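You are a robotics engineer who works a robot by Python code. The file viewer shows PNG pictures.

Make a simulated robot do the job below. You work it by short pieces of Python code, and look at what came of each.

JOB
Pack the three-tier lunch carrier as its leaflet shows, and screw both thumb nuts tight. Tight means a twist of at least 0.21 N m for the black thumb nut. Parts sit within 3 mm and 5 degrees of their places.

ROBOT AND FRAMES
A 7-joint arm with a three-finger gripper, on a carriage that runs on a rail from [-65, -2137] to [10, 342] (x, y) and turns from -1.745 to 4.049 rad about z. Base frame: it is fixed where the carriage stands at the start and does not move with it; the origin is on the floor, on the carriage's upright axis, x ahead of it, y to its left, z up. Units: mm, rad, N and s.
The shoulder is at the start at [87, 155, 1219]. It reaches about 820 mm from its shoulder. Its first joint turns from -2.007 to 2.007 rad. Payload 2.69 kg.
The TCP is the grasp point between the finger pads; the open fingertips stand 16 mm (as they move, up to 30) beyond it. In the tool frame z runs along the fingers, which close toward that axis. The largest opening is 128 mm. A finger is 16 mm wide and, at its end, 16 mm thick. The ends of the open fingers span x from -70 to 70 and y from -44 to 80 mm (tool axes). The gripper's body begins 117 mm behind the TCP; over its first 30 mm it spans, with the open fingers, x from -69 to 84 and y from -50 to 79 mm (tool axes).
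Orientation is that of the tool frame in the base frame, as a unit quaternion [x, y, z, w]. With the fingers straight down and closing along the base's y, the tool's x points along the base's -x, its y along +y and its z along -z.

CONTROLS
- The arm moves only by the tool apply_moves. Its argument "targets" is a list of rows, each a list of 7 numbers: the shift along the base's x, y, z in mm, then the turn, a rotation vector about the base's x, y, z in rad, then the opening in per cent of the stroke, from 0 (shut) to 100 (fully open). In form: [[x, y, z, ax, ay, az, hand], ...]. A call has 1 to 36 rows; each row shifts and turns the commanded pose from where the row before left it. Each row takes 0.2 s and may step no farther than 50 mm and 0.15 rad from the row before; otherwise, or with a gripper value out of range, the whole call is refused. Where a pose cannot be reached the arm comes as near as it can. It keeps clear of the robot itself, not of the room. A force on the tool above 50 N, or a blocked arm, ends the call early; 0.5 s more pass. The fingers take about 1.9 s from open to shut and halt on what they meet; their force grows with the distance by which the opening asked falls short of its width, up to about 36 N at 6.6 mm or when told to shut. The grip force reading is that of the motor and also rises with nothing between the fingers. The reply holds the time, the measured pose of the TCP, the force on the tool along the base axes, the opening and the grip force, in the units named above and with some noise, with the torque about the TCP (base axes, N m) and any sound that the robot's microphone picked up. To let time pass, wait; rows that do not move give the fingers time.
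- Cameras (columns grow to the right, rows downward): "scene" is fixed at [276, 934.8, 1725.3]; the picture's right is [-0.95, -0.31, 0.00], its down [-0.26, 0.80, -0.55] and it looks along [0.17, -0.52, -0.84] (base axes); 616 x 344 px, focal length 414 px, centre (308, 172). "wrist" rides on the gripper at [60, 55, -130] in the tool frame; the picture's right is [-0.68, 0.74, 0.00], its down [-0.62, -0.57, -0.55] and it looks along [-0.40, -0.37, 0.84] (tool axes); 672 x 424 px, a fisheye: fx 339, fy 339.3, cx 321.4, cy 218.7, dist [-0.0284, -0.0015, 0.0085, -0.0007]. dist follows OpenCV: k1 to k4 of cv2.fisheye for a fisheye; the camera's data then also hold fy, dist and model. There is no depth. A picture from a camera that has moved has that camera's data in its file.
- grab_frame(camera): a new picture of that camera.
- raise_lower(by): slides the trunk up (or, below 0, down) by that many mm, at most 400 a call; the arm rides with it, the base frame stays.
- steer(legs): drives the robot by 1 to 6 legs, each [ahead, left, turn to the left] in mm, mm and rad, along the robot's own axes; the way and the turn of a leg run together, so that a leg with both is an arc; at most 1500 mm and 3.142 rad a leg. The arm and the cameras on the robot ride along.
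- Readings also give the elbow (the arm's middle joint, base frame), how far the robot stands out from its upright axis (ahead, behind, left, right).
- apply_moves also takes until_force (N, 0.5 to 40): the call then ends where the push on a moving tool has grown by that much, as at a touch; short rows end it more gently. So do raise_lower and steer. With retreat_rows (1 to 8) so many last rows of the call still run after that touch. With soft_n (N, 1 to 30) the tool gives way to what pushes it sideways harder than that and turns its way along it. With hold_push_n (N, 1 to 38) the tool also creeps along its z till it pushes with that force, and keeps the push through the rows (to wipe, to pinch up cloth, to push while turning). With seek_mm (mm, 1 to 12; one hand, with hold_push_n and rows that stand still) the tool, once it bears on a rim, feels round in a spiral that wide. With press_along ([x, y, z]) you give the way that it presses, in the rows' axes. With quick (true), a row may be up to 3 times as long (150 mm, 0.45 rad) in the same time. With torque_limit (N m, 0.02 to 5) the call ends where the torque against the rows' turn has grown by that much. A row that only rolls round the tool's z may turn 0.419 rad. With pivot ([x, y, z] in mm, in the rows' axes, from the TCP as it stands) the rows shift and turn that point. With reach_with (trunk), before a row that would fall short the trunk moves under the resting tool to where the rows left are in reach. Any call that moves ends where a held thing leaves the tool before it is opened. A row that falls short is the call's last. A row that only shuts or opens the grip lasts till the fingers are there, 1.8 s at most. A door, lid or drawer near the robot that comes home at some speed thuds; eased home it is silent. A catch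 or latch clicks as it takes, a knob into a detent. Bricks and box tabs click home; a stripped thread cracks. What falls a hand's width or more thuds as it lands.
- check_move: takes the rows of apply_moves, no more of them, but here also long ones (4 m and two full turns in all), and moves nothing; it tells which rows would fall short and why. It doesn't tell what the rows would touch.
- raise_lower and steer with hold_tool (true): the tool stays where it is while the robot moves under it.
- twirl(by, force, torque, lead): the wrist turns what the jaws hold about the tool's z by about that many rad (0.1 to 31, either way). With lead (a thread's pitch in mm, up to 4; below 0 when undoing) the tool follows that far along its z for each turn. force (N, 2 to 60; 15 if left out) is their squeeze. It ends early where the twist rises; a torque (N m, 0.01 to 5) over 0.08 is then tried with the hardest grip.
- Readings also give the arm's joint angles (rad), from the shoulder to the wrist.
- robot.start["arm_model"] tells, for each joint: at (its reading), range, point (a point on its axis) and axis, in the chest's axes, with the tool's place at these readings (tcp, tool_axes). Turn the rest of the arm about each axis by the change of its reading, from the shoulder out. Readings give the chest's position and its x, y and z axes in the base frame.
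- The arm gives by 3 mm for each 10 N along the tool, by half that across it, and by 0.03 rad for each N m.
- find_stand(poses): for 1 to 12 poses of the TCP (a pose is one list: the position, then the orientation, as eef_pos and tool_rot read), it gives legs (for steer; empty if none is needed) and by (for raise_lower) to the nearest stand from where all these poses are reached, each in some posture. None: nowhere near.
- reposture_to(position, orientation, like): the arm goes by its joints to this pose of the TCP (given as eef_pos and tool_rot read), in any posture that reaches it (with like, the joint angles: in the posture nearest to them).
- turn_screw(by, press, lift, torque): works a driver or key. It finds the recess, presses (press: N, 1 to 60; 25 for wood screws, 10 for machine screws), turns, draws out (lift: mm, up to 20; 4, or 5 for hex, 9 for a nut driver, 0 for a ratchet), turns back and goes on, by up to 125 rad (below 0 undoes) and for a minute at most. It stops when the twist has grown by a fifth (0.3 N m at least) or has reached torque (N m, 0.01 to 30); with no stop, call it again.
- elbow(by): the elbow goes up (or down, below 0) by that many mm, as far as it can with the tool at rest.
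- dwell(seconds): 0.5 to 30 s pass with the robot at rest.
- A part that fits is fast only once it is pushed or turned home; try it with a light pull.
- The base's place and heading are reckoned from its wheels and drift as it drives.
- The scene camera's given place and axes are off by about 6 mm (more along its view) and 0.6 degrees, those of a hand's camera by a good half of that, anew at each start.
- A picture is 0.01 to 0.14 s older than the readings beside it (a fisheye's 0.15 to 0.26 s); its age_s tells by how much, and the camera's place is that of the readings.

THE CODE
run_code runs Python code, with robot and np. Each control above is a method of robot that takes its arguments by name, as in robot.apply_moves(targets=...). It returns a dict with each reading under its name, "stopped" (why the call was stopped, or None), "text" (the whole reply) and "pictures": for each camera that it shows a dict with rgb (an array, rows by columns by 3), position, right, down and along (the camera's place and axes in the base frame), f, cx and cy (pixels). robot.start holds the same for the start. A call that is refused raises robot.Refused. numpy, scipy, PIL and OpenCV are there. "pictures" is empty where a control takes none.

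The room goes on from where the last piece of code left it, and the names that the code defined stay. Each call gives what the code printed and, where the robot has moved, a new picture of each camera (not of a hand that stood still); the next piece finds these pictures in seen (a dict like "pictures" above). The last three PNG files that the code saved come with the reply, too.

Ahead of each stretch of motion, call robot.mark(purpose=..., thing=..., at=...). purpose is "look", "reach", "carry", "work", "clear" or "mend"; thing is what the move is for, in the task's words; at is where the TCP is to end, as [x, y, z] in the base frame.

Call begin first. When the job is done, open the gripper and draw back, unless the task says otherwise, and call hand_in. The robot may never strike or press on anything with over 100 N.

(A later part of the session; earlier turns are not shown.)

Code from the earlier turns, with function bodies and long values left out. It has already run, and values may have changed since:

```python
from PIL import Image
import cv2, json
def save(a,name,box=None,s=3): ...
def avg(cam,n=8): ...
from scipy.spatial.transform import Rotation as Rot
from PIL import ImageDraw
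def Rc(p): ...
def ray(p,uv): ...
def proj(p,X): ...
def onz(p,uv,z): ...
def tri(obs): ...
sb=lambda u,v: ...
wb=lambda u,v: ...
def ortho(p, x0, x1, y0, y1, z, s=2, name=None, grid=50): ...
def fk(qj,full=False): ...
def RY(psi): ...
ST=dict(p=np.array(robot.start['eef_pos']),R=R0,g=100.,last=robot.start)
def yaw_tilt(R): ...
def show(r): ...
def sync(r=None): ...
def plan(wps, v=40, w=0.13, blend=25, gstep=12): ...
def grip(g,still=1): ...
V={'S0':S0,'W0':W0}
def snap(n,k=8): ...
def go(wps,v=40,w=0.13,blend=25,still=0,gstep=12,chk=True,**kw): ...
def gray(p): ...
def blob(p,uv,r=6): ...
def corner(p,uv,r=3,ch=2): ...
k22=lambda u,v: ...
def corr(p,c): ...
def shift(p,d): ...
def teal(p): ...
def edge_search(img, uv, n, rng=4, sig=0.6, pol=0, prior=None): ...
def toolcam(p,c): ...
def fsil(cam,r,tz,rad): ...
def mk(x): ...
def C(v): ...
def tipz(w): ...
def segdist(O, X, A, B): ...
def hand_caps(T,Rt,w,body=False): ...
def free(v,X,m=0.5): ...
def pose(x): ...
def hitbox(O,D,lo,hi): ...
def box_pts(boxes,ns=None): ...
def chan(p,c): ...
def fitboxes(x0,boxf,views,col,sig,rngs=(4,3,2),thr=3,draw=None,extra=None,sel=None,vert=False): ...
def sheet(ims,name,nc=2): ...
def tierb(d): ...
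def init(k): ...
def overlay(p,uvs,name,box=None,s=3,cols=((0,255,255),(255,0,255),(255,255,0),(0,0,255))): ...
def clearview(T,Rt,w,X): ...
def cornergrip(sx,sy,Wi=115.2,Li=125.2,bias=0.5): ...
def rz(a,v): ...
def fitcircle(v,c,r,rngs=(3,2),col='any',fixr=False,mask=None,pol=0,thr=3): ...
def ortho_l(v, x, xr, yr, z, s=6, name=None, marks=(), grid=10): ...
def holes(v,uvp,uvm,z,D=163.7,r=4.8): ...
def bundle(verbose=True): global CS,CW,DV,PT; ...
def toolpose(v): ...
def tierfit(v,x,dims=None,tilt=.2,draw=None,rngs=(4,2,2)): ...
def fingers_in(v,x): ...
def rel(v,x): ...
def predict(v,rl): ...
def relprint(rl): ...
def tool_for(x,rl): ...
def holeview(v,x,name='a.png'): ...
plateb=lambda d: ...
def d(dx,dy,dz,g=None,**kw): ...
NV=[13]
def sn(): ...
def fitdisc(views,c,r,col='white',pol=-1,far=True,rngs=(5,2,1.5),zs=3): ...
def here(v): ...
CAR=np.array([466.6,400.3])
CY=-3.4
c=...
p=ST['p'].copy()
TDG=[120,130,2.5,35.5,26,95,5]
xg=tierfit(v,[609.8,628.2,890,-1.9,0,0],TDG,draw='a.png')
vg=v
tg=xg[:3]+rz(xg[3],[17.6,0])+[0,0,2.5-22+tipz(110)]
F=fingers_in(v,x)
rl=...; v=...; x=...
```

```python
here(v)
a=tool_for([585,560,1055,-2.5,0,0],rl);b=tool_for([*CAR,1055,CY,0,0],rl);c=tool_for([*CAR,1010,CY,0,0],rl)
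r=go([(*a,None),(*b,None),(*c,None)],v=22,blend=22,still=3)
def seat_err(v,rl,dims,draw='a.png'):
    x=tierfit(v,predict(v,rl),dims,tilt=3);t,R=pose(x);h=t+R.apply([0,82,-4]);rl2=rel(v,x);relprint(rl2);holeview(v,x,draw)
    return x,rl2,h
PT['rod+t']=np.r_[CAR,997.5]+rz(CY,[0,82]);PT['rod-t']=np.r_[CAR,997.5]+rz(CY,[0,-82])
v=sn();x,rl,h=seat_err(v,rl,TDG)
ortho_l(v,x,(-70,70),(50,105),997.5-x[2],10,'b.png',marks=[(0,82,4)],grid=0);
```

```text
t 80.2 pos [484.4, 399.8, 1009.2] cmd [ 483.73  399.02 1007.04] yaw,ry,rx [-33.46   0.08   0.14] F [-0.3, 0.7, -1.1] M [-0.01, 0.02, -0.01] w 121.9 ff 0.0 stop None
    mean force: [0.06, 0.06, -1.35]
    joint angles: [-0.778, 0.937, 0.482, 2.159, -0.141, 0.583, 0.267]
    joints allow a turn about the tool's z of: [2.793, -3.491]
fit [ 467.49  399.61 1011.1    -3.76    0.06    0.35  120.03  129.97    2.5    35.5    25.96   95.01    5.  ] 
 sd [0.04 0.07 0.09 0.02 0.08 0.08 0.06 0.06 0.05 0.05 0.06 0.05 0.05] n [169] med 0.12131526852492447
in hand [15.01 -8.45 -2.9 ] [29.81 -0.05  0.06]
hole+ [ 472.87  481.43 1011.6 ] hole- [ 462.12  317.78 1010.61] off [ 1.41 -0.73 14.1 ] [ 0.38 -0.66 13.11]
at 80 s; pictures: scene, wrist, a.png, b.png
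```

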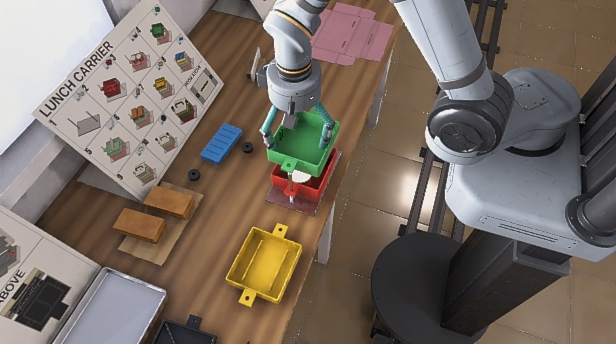

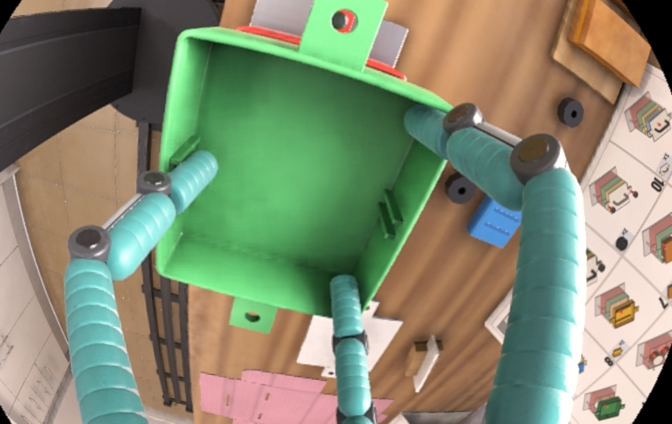

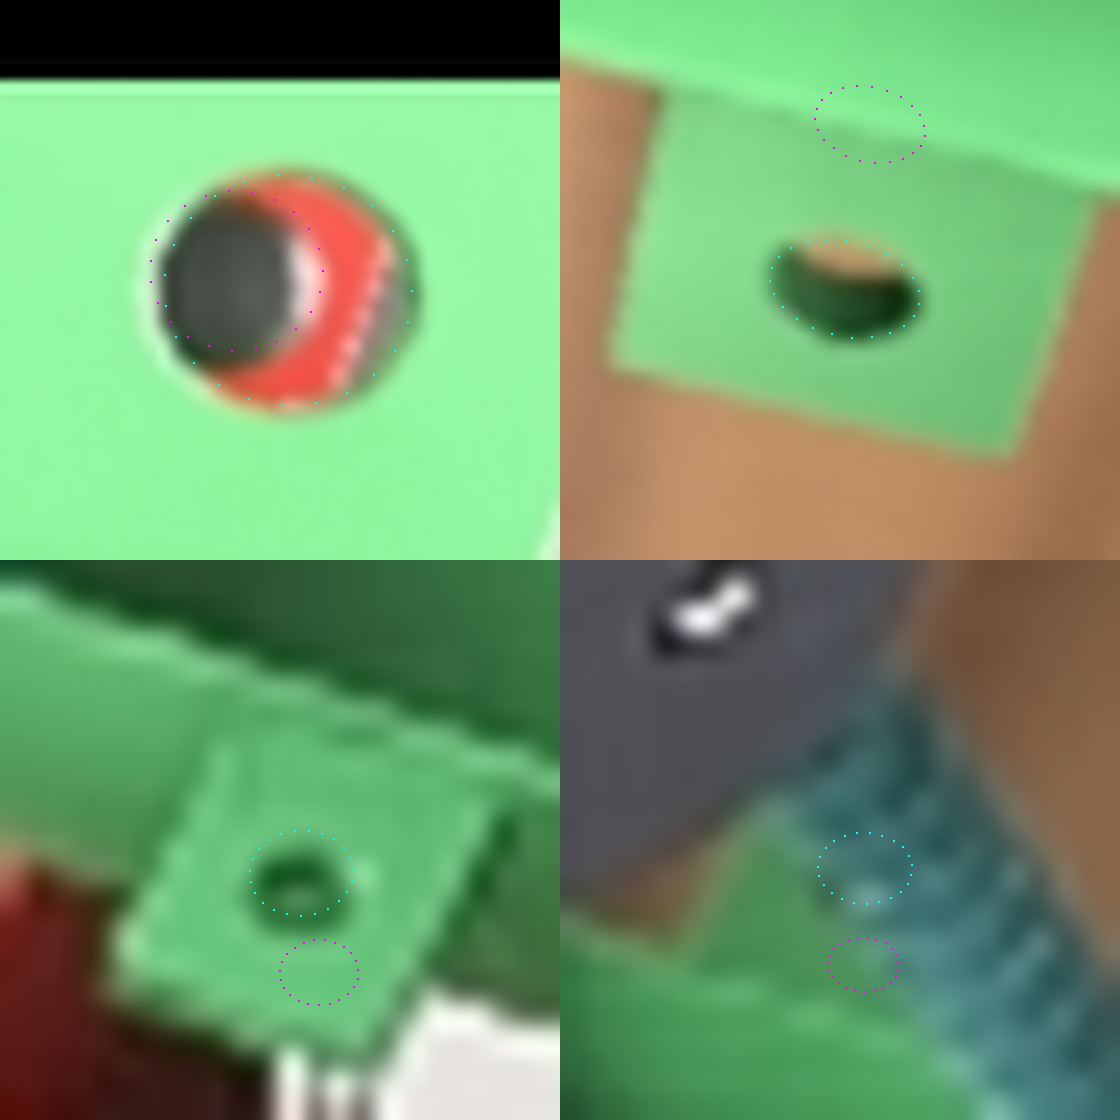

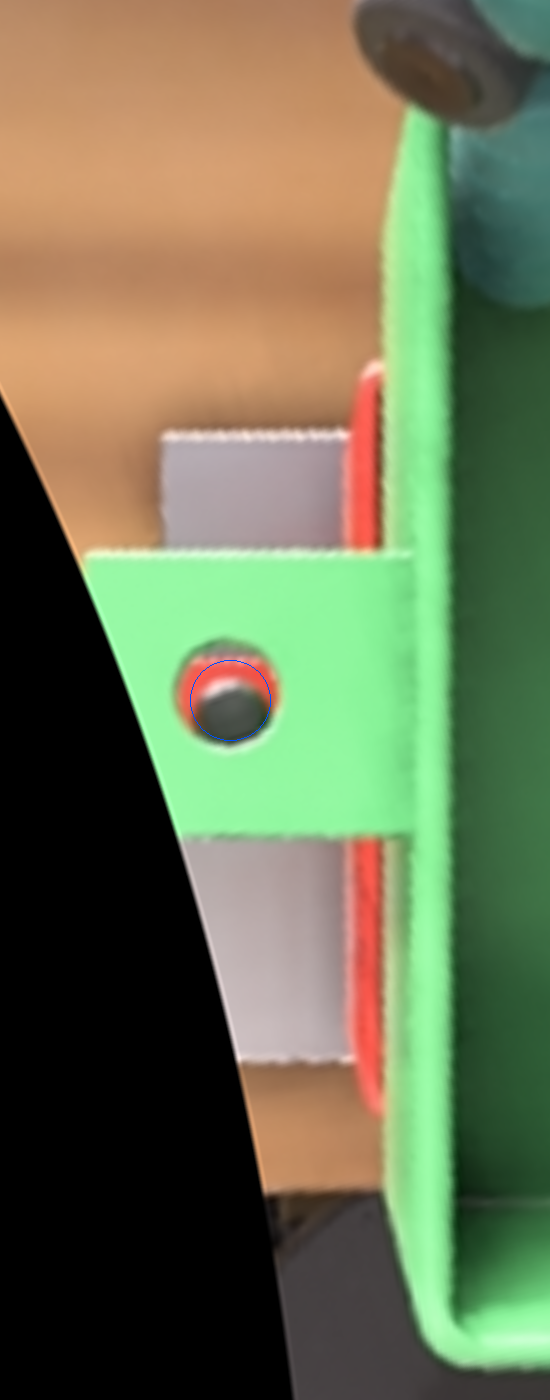

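```python
def turn(a): return Rot.from_euler('z',a,degrees=True)*ST['R']
def rod_err(v,x,z=997.5):
    t,R=pose(x);h=t+R.apply([0,82,-4]);rod,rr=fitcircle(v,np.r_[h[:2],z],3.2,(3,2,1.5),col='dark',pol=-1);e=(rod-h)[:2];print('rod-hole',e,'r',rr)
    ortho_l(v,x,(-15,15),(67,97),z-x[2],20,'b.png',marks=[(0,82,4),(*rz(-x[3],rod-t)[:2],rr)],grid=0);return e
r=go([(ST['p']+[-1.4,-.1,-6],turn(.25),None)],v=5,still=2)
v=sn();x,rl,h=seat_err(v,rl,TDG);e=rod_err(v,x)
if np.linalg.norm(e)<.8:
    p=ST['p']+[e[0]*.8,e[1]*.8,0]
    r=go([(p+[0,0,-1],None,None),(p+[0,0,-16],None,None)],v=3,blend=.5,until_force=3,still=2)
    v=sn();x,rl,h=seat_err(v,rl,TDG,'c.png')
```

```text
t 81.3 pos [484.2, 400.7, 1002.8] cmd [ 482.33  398.92 1001.04] yaw,ry,rx [-33.46   0.08   0.14] F [-0.5, -0.3, 0.1] M [-0.02, -0.03, -0.01] w 121.9 ff 0.0 stop None
    mean force: [0.27, -0.54, -0.76]
    joint angles: [-0.784, 0.946, 0.496, 2.169, -0.134, 0.553, 0.272]
    joints allow a turn about the tool's z of: [2.793, -3.491]
fit [ 464.62  399.49 1004.7    -3.74    0.19    0.13  120.27  129.99    2.5    35.5    25.97   95.      5.  ] 
 sd [0.03 0.07 0.13 0.02 0.08 0.1  0.14 0.05 0.05 0.05 0.06 0.05 0.05] n [169] med 0.10518282249542772
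in hand [15.03 -8.36 -2.74] [29.79  0.   -0.1 ]
hole+ [ 469.97  481.31 1004.89] hole- [ 459.28  317.66 1004.51] off [-1.5  -0.84  7.39] [-2.46 -0.78  7.01]
rod-hole [-0.38 -0.21] r 4.03249997687146
t 82.5 pos [481.4, 401.2, 1002.1] cmd [ 481.4  401.2 1002.1] yaw,ry,rx [-33.46   0.11   0.03] F [0.6, -0.6, 0.0] M [-0.03, -0.03, 0.02] w 121.9 ff 0.1 stop stopped in row 4: the force on the tool changed by as much as was asked; the commanded pose now lies on the row's line, as far along as the tool got
    joint angles: [-0.787, 0.946, 0.503, 2.173, -0.14, 0.543, 0.283]
    joints allow a turn about the tool's z of: [2.793, -3.665]
    stopped in row 4: the force on the tool changed by as much as was asked; the commanded pose now lies on the row's line, as far along as the tool got
fit [ 465.52  400.84 1002.16   -3.54    0.1    -1.46  120.27  129.99    2.5    35.5    25.96   95.01    5.  ] 
 sd [0.04 0.07 0.13 0.03 0.09 0.1  0.14 0.05 0.05 0.05 0.07 0.05 0.05] n [171] med 0.10178390579961985
in hand [14.91 -8.33 -2.75] [29.85 -0.03 -1.51]
hole+ [ 470.58  482.66 1000.07] hole- [ 460.46  319.03 1004.25] off [-0.88  0.51  2.57] [-1.27  0.58  6.75]
at 83 s; pictures: scene, wrist, a.png, b.png, c.png
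```

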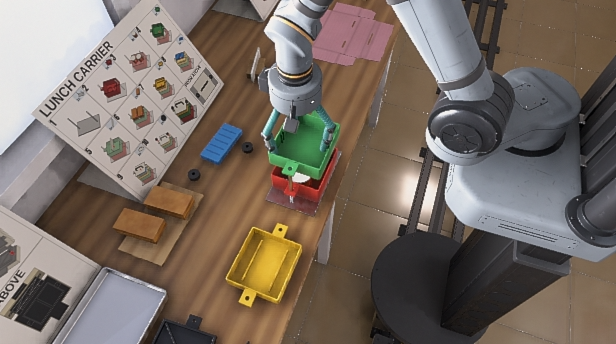

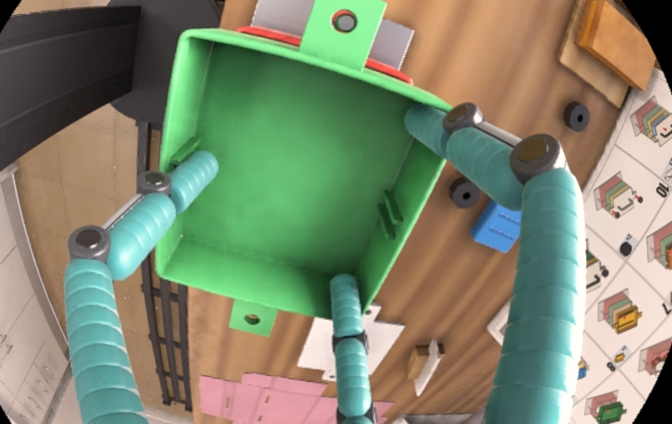

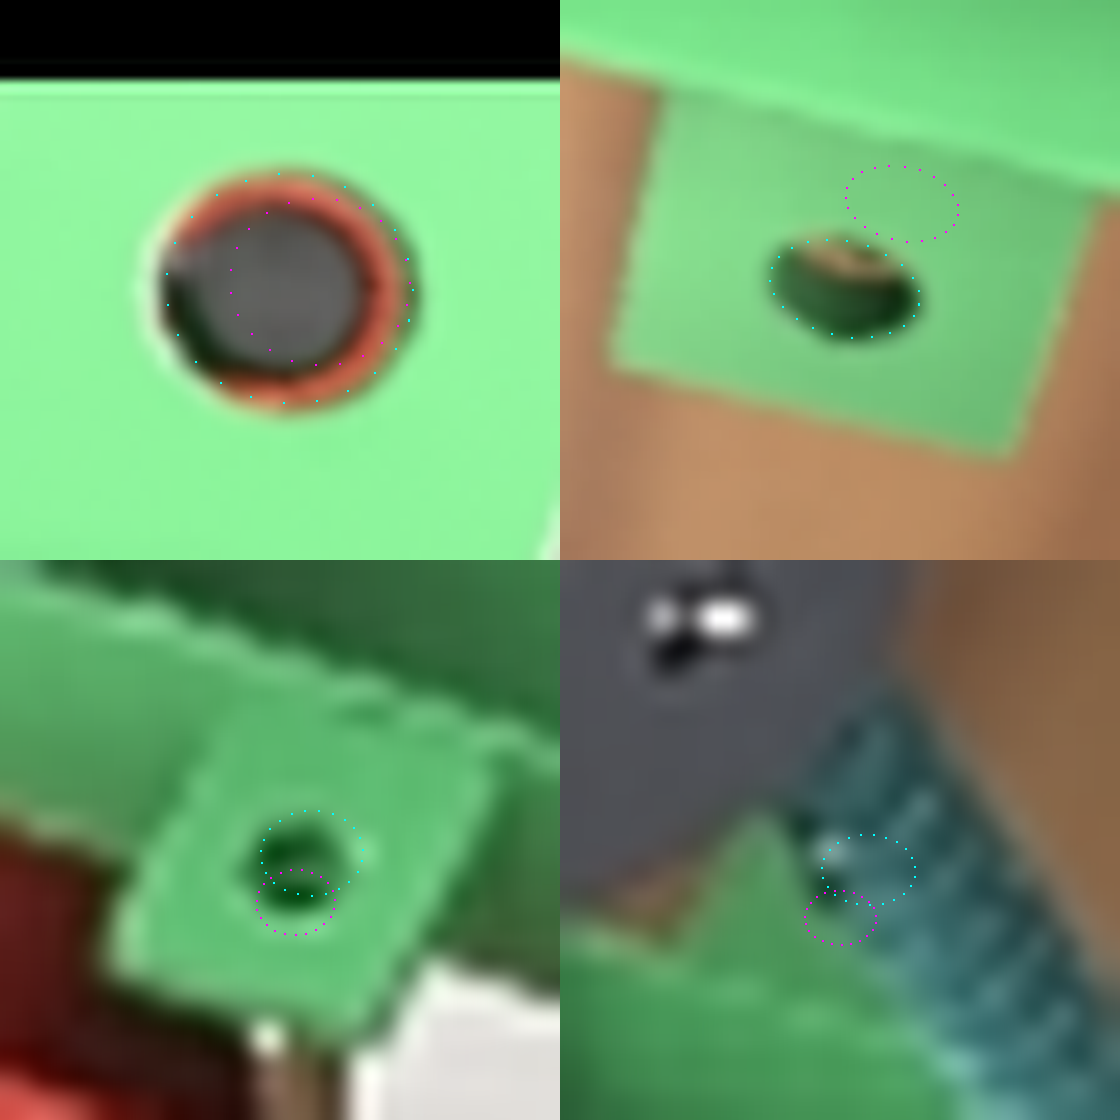

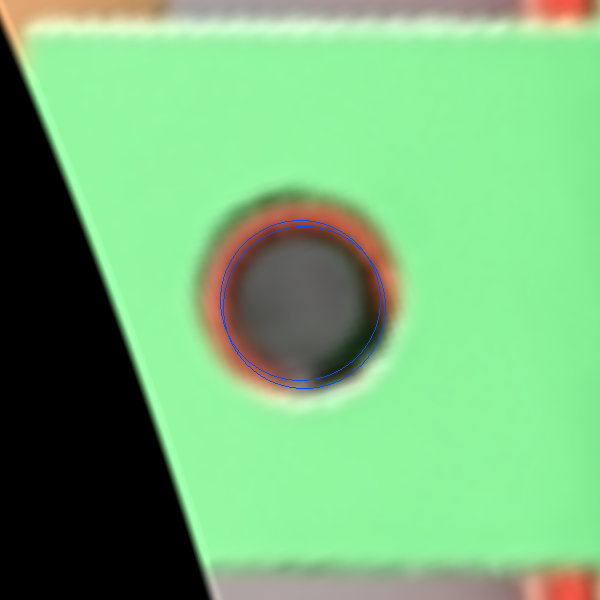

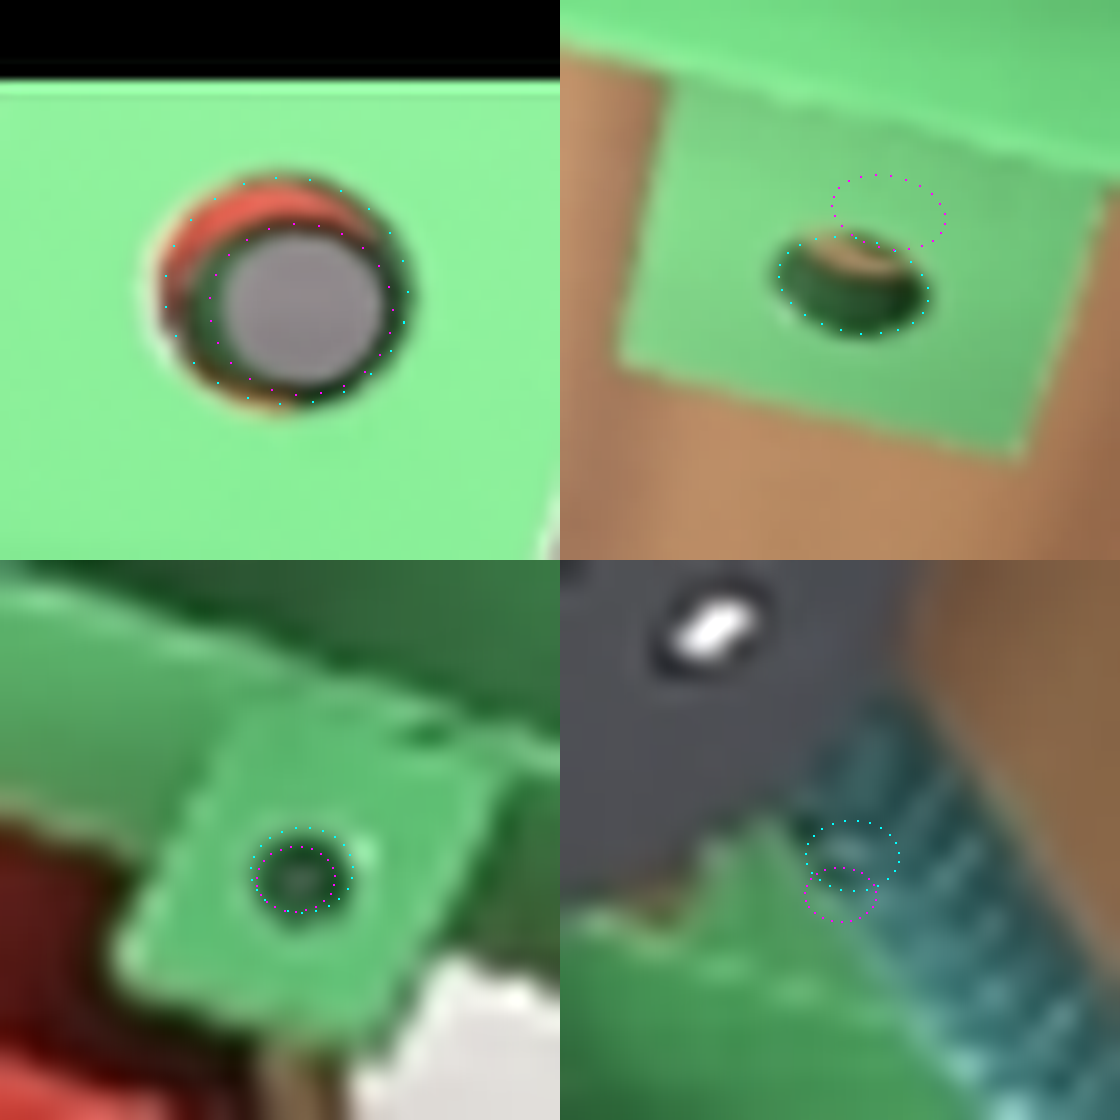

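```python
sheet([ortho_l(v,x,(-15,15),(67,97),-2.5,16,marks=[(0,82,4.6)],grid=0),ortho_l(v,x,(-15,15),(-102,-72),-6,16,marks=[(0,-82,3.1)],grid=0)],'a.png')
p=ST['p']+[.75,-.5,0]
r=go([(p+[0,0,0],None,None),(p+[0,0,-14],None,None)],v=2,blend=.3,until_force=3,still=2)
v=sn();x,rl,h=seat_err(v,rl,TDG,'c.png')
```

```text
t 85.1 pos [484.8, 399.8, 988.2] cmd [482.15 400.7  988.1 ] yaw,ry,rx [-33.46   0.19   0.18] F [0.1, 0.8, 0.2] M [0.08, -0.01, 0.01] w 121.9 ff 0.1 stop None
    mean force: [-0.12, -0.29, -0.19]
    joint angles: [-0.785, 0.949, 0.546, 2.169, -0.117, 0.496, 0.281]
    joints allow a turn about the tool's z of: [2.793, -3.665]
fit [467.99 401.09 989.85  -3.58  -0.02  -0.72 120.03 129.98   2.51  35.5   25.99  95.     5.  ] 
 sd [0.04 0.07 0.09 0.03 0.09 0.09 0.06 0.05 0.05 0.05 0.05 0.05 0.05] n [169] med 0.13629733171601208
in hand [15.01 -8.54 -2.92] [29.82 -0.16 -0.99]
hole+ [473.12 482.92 988.81] hole- [462.87 319.26 990.88] off [ 1.65  0.77 -8.69] [ 1.13  0.81 -6.62]
at 85 s; pictures: scene, wrist, a.png, c.png
```

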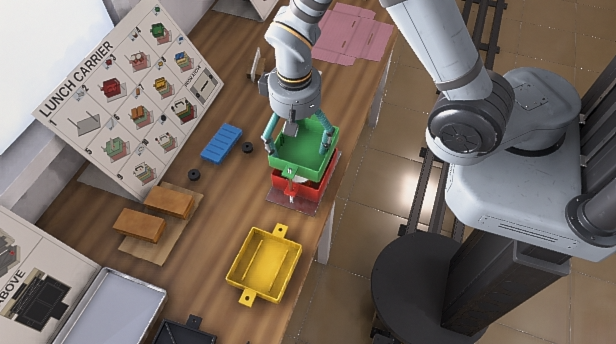

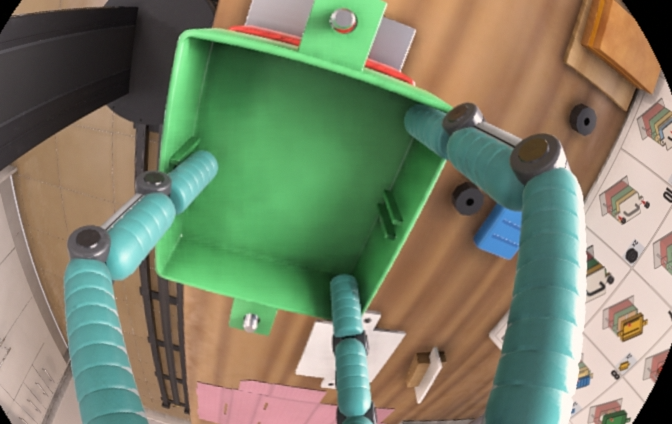

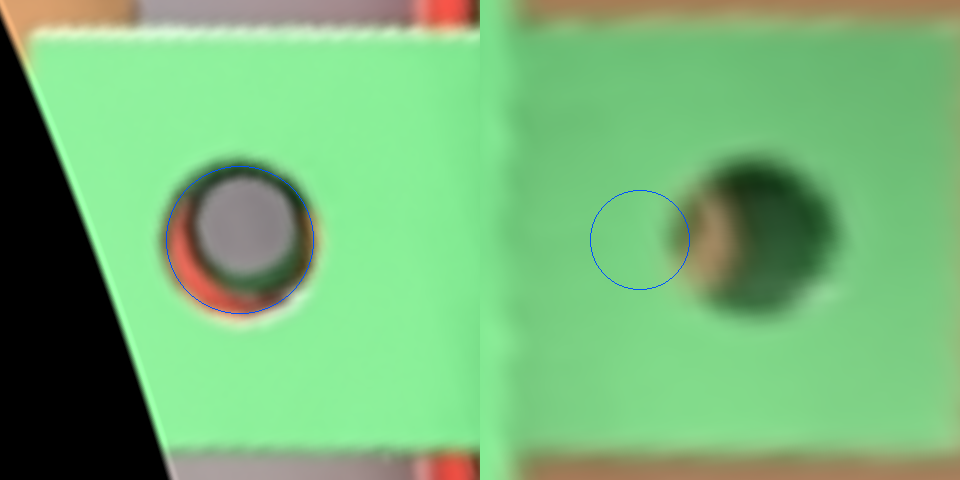

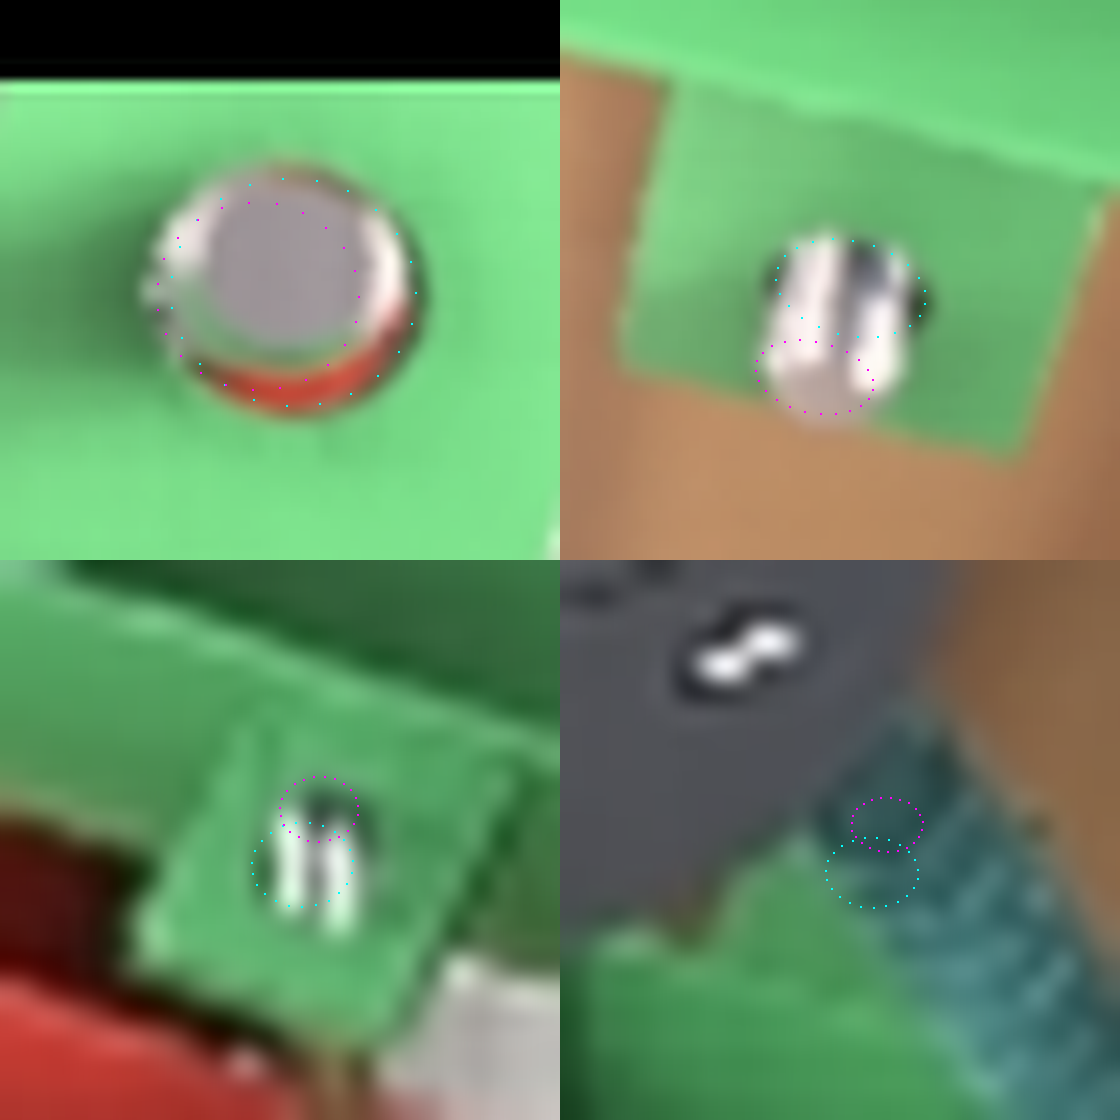

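```python
r=d(0,.5,-30,v=10)
r=d(0,0,-12,v=2.5,until_force=3,still=2)
v=sn();x=tierfit(v,predict(v,rl),TDG,tilt=3);relprint(rel(v,x));save(V['S'+v[1:]]['rgb'],'b.png',(250,110,360,230),8)
```

```text
t 86.6 pos [484.0, 399.8, 957.0] cmd [482.15 401.2  958.1 ] yaw,ry,rx [-33.46   0.22   0.07] F [-0.6, -0.1, -1.7] M [-0.04, -0.09, 0.02] w 121.9 ff 0.1 stop None
    joint angles: [-0.803, 0.965, 0.644, 2.171, -0.094, 0.379, 0.319]
    joints allow a turn about the tool's z of: [2.793, -3.665]
t 88.1 pos [483.7, 401.2, 951.7] cmd [483.7 401.2 951.7] yaw,ry,rx [-33.46   0.22   0.07] F [-0.6, -1.3, -2.0] M [0.03, -0.01, 0.0] w 121.9 ff 0.0 stop stopped in row 5: the force on the tool changed by as much as was asked; the commanded pose now lies on the row's line, as far along as the tool got
    joint angles: [-0.803, 0.967, 0.661, 2.169, -0.087, 0.361, 0.321]
    joints allow a turn about the tool's z of: [2.793, -3.665]
    stopped in row 5: the force on the tool changed by as much as was asked; the commanded pose now lies on the row's line, as far along as the tool got
fit [465.5  400.73 956.72  -3.41   0.03   0.41 120.01 129.99   2.49  35.5   26.    95.01   5.  ] 
 sd [0.04 0.07 0.08 0.03 0.08 0.08 0.05 0.05 0.05 0.05 0.04 0.05 0.05] n [166] med 0.11357055713126102
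in hand [14.94 -8.61 -4.34] [29.89 -0.09  0.26]
at 88 s; pictures: scene, wrist, b.png
```

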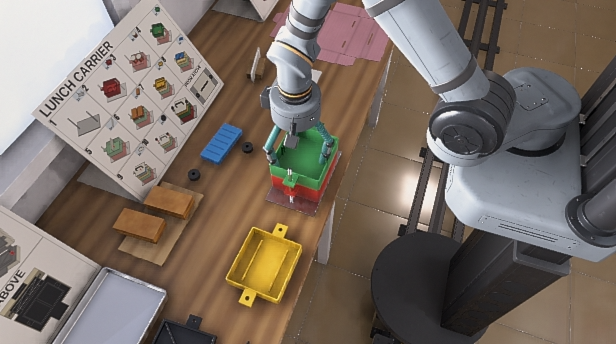

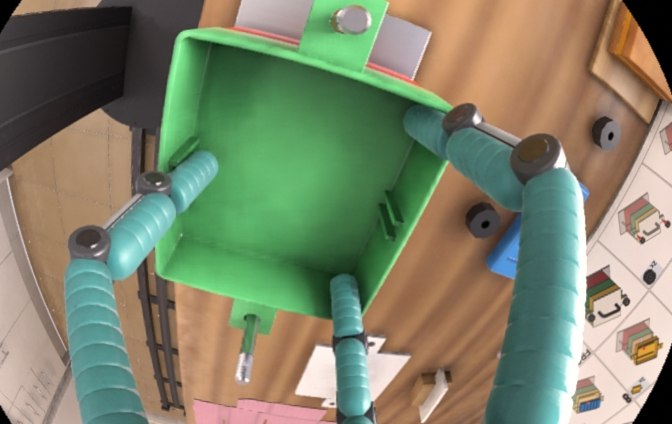

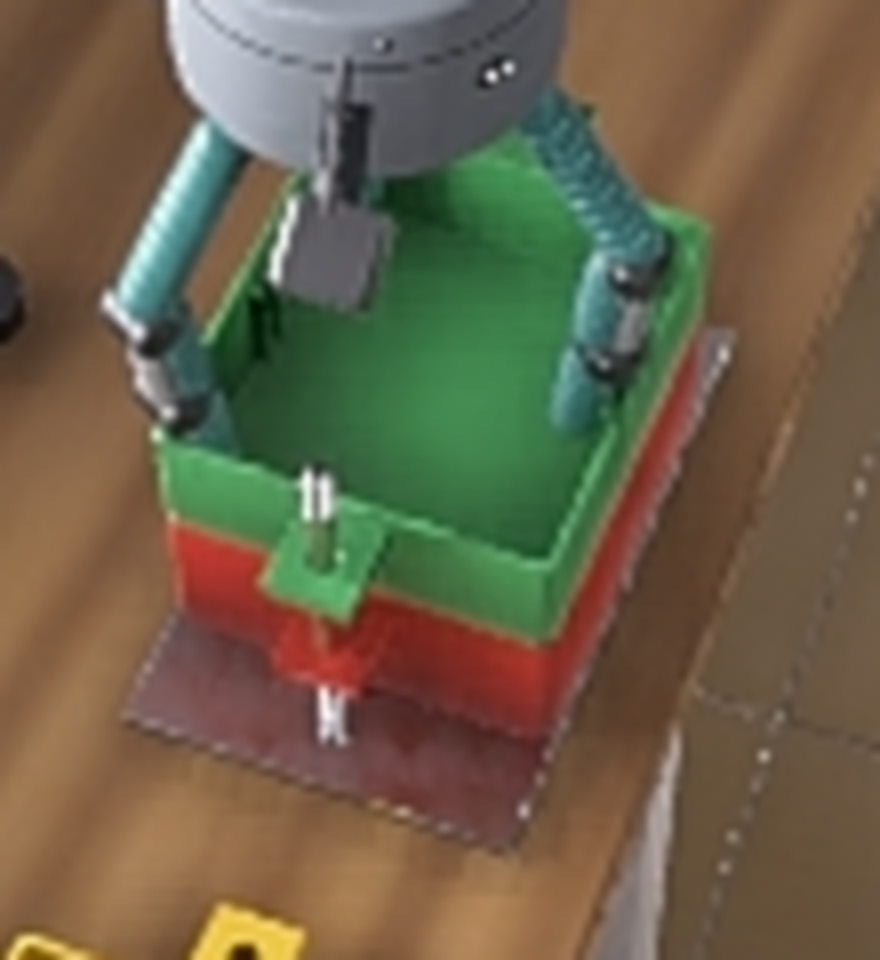

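```python
print(v,NV)
def relplate(v,x):
    xp=fitboxes([*x[:2],858.3,x[3],0,0,124.3,199.5,0.01],plateb,[v],'white',[3,3,1,.05,.01,.01,.05,.05,.001],rngs=(4,2,2),thr=8,sel=lambda v,P,uv:(P[:,1]>78)&(np.abs(P[:,0])>34))
    e=rz(-x[3],x[:3]-xp[:3]);print(v,'tier rel plate',e);return e
for vv in('W16','W18','W19'):
    xr=tierfit(vv,[466.6,399.8,912.5,-3.4,0,0]);relplate(vv,xr)
relplate(v,x)
ortho_l(v,x,(-75,75),(50,105),-41,9,'a.png',grid=5);
xr=tierfit('W19',[466.6,399.8,912.5,-3.4,0,0]);xr2=tierfit('W21',[465.2,400.7,912,-3.4,0,0]);xr3=tierfit('W16',[466.6,399.8,912.5,-3.4,0,0])
sheet([ortho_l(v,x,(-15,15),(67,97),41,16,marks=[(0,82,4)],grid=0),ortho_l(v,x,(-15,15),(-97,-67),0,16,marks=[(0,-82,4.6)],grid=0),
ortho_l('W19',xr,(-15,15),(67,97),0,16,marks=[(0,82,4.6)],grid=0),ortho_l('W16',xr3,(-15,15),(-97,-67),0,16,marks=[(0,-82,4.6)],grid=0),
ortho_l('W21',xr2,(-15,15),(67,97),0,16,marks=[(0,82,4.6)],grid=0),ortho_l('W17',[466.6,399.8,912.5,-3.4,0,0],(-15,15),(-97,-67),0,16,marks=[(0,-82,4.6)],grid=0)],'b.png')
```

```text
W31 [31]
fit [467.23 399.37 912.83  -3.45   0.03   0.12 120.42 129.99   2.49  50.    26.    95.     5.  ] 
 sd [0.04 0.08 0.13 0.03 0.1  0.09 0.13 0.05 0.05 0.05 0.04 0.05 0.05] n [178] med 0.1348116179949227
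fit [466.98 399.8  858.86  -3.44  -0.     0.   124.3  199.5    0.01] 
 sd [0.09 0.08 0.2  0.05 0.01 0.01 0.05 0.05 0.  ] n [42] med 0.08635109046713872
W16 tier rel plate [ 0.27 -0.41 53.97]
fit [467.12 400.1  912.85  -3.66   0.12   0.26 120.01 129.99   2.49  50.    26.    95.     5.  ] 
 sd [0.06 0.08 0.15 0.05 0.15 0.11 0.05 0.05 0.05 0.05 0.05 0.05 0.05] n [118] med 0.1527477045886293
fit [467.76 400.61 857.9   -3.26   0.    -0.   124.3  199.5    0.01] 
 sd [0.12 0.06 0.25 0.07 0.01 0.01 0.05 0.05 0.  ] n [72] med 0.1213056860945522
W18 tier rel plate [-0.61 -0.54 54.95]
fit [466.59 399.23 912.84  -3.25  -0.16   0.41 120.   129.98   2.49  49.99  26.01  95.05   5.  ] 
 sd [0.07 0.1  0.14 0.06 0.18 0.15 0.05 0.06 0.05 0.05 0.05 0.1  0.05] n [101] med 0.14718691986293686
fit [466.59 399.85 858.72  -3.28  -0.     0.   124.3  199.5    0.01] 
 sd [0.09 0.05 0.21 0.04 0.01 0.01 0.05 0.05 0.  ] n [72] med 0.11615072867700978
W19 tier rel plate [ 0.04 -0.62 54.12]
fit [465.5  401.15 859.46  -3.41  -0.     0.   124.3  199.5    0.01] 
 sd [0.14 0.1  0.4  0.05 0.01 0.01 0.05 0.05 0.  ] n [38] med 0.07213608899076795
W31 tier rel plate [ 0.02 -0.42 97.26]
fit [466.59 399.23 912.84  -3.25  -0.16   0.41 120.   129.98   2.49  49.99  26.01  95.05   5.  ] 
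 sd [0.07 0.1  0.14 0.06 0.18 0.15 0.05 0.06 0.05 0.05 0.05 0.1  0.05] n [101] med 0.14718691986293686
fit [463.66 400.87 914.92  -3.38   0.18  -0.1  119.99 130.01  -1.03  50.    24.71  93.58   5.  ] 
 sd [0.05 0.07 0.28 0.06 0.15 0.14 0.05 0.05 0.29 0.05 0.18 0.18 0.05] n [136] med 0.14113176798147092
fit [467.23 399.37 912.83  -3.45   0.03   0.12 120.42 129.99   2.49  50.    26.    95.     5.  ] 
 sd [0.04 0.08 0.13 0.03 0.1  0.09 0.13 0.05 0.05 0.05 0.04 0.05 0.05] n [178] med 0.1348116179949227
at 88 s; pictures: a.png, b.png
```

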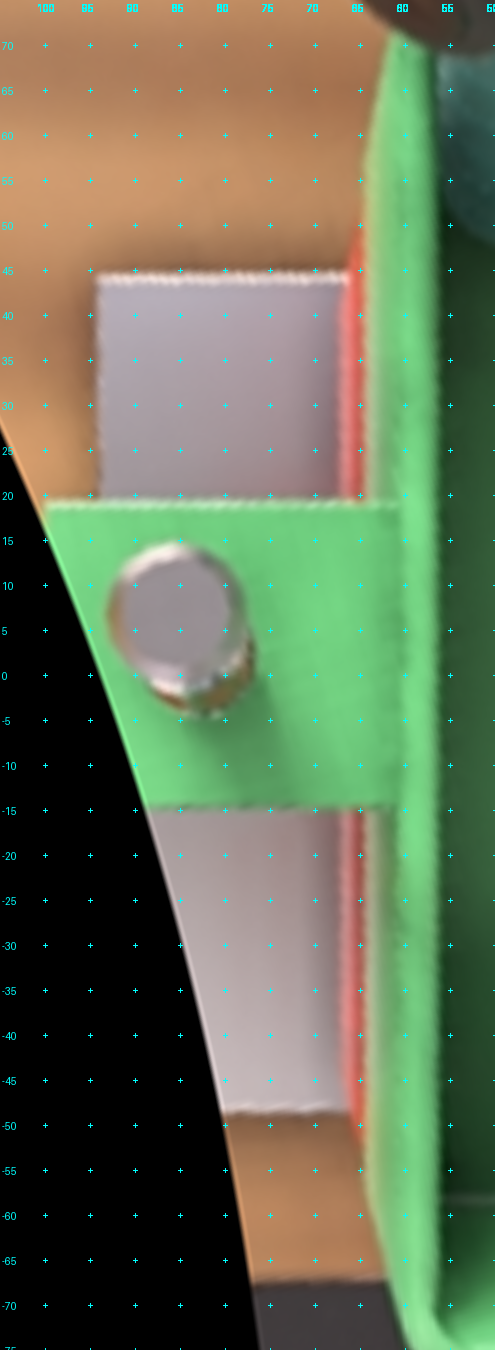

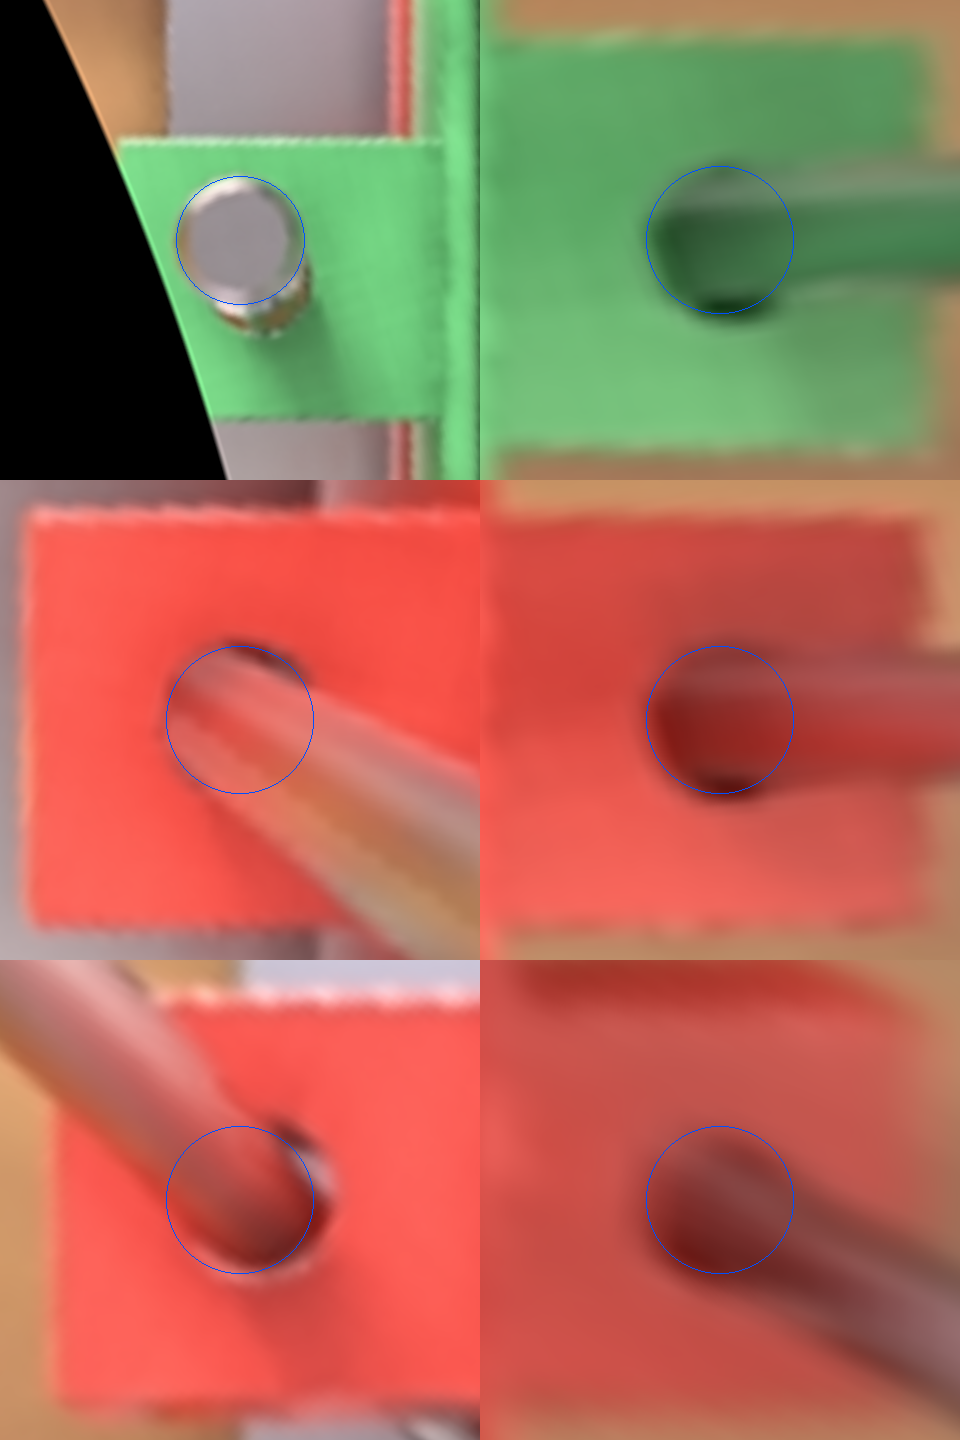

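```python
def side(v,p0,u,ur,zr,s=10,lines=()):
    # picture laid on the upright plane through p0 along the level direction u (degrees)
    cam=C(v);e=np.array([np.cos(np.radians(u)),np.sin(np.radians(u)),0]);us=np.arange(ur[0],ur[1],1/s);zs=np.arange(zr[1],zr[0],-1/s);U,Z=np.meshgrid(us,zs)
    X=np.r_[p0[:2],0]+U[...,None]*e+Z[...,None]*[0,0,1];uv=proj(cam,X).astype(np.float32)
    I=Image.fromarray(np.clip(cv2.remap(np.asarray(cam['rgb'],np.float32),uv[...,0],uv[...,1],cv2.INTER_CUBIC),0,255).astype(np.uint8));dd=ImageDraw.Draw(I)
    for z in np.arange(np.ceil(zr[0]/5)*5,zr[1],5): dd.line([0,(zr[1]-z)*s,8,(zr[1]-z)*s],fill=(0,255,255));dd.text((10,(zr[1]-z)*s-5),'%d'%z,fill=(0,255,255));dd.point((-ur[0]*s,(zr[1]-z)*s),fill=(0,255,255))
    n=np.array([-e[1],e[0],0]);dv=cam['position']-np.r_[p0[:2],np.mean(zr)];dd.text((60,2),'%s %.0f deg'%(v,np.degrees(np.arctan2(abs(dv@n),dv[2]))),fill=(0,255,255))
    return I
g0=np.array([609.6,627.3,0]);y0=np.array([472.2,648,0])
ims=[side(vv,g0+rz(-1.9,[0,-65]),-1.9,(-70,0),(838,898),6) for vv in('W2','W17','W21','W4')]
ims+=[side(vv,y0+rz(-3.7,[0,-65]),-3.7,(0,70),(838,898),6) for vv in('W17','W7','W3')]+[side(vg,y0+rz(-3.7,[60,0]),86.3,(-70,0),(838,898),6)]
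ims+=[side(vv,np.array([455.2,162.5,0])+rz(-2,[-60,0]),88,(0,70),(838,898),6) for vv in('W3','W4','W5')]+[side('S0',np.array([455.2,162.5,0])+rz(-2,[0,65]),-2,(-70,0),(838,898),6)]
sheet(ims,'a.png',4)
ims=[side(vv,PT['rod+t'],a,(-12,12),(970,1005),14) for vv,a in(('W21',140),('W22',140),('W17',110))]+[side(vv,PT['rod-t'],a,(-12,12),(970,1005),14) for vv,a in(('W5',130),('W21',20),('W31',0))]
ims+=[side(vv,np.array([595.2,103.2,0])+rz(-.2,[-13,yy]),90,(-12,12),(835,870),14) for vv,yy in(('W5',-82),('W9',82))]
sheet(ims,'b.png',4)
```

```text
at 88 s; pictures: a.png, b.png
```

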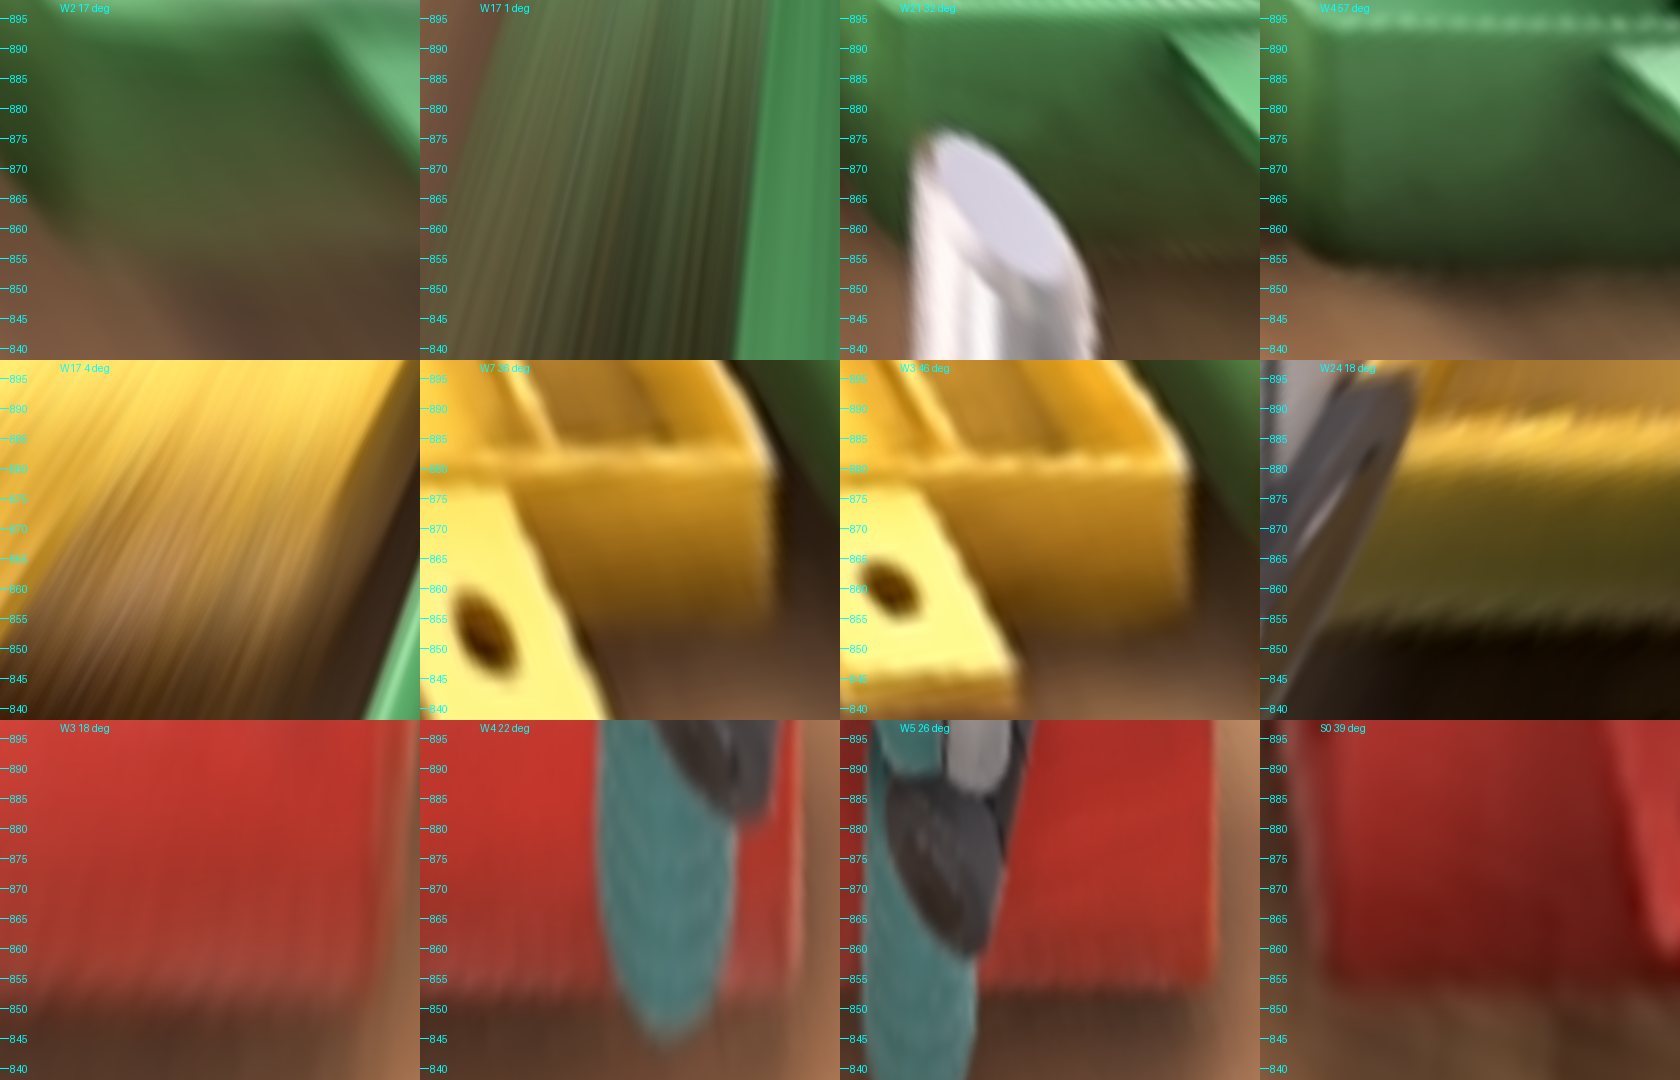

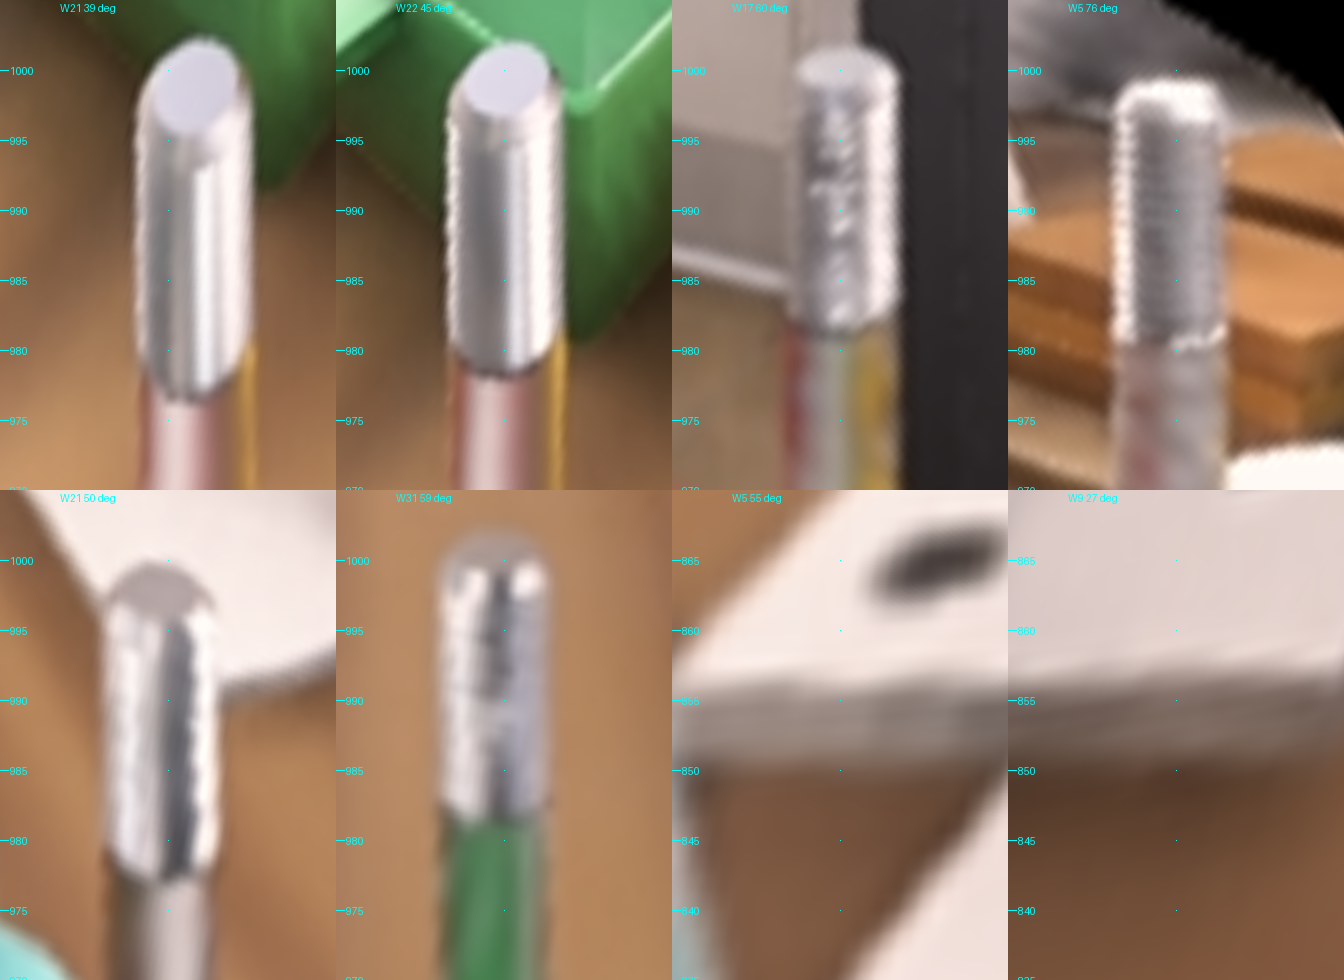

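```python
ims=[]
for vv in('W9','W20','W3','W31','W17','S0'):
    cam=C(vv);u=proj(cam,[715,95,875]).astype(int);k=28 if vv[0]=='S' else 62
    ims.append(overlay(cam,[],None,(u[0]-k,u[1]-k,u[0]+k,u[1]+k),250/k));print(vv,u-k,250/k)
sheet(ims,'a.png',3)
A=tri([(C('W8'),k22(1394,308)),(C('W3'),k22(709,787)),(C('S0'),sb(613,172))]);B=tri([(C('W8'),k22(1385,517)),(C('W3'),k22(571,822)),(C('S0'),sb(634,68))]);print(A,B)
ims=[]
for vv in('W24','W26','W5','W13'):
    cam=C(vv);u=proj(cam,[735,610,875]).astype(int);k=100 if vv in('W24','W26') else 50
    ims.append(overlay(cam,[],None,(u[0]-k,u[1]-k,u[0]+k,u[1]+k),330/k));print(vv,u-k,330/k)
sheet(ims,'b.png',2)
```

```text
W9 [577 143] 4.032258064516129
W20 [232 294] 4.032258064516129
W3 [227 293] 4.032258064516129
W31 [365 333] 4.032258064516129
W17 [414 325] 4.032258064516129
S0 [229  36] 8.928571428571429
(array([703.39, 150.9 , 898.3 ]), array([-1.18,  0.39,  0.18,  0.84, -0.07,  0.2 ])) (array([735.81,  34.79, 889.84]), array([-0.66, -0.16,  0.26,  0.17, -0.04, -0.2 ]))
W24 [356 116] 3.3
W26 [366 132] 3.3
W5 [608 273] 6.6
W13 [577 -47] 6.6
at 88 s; pictures: a.png, b.png
```

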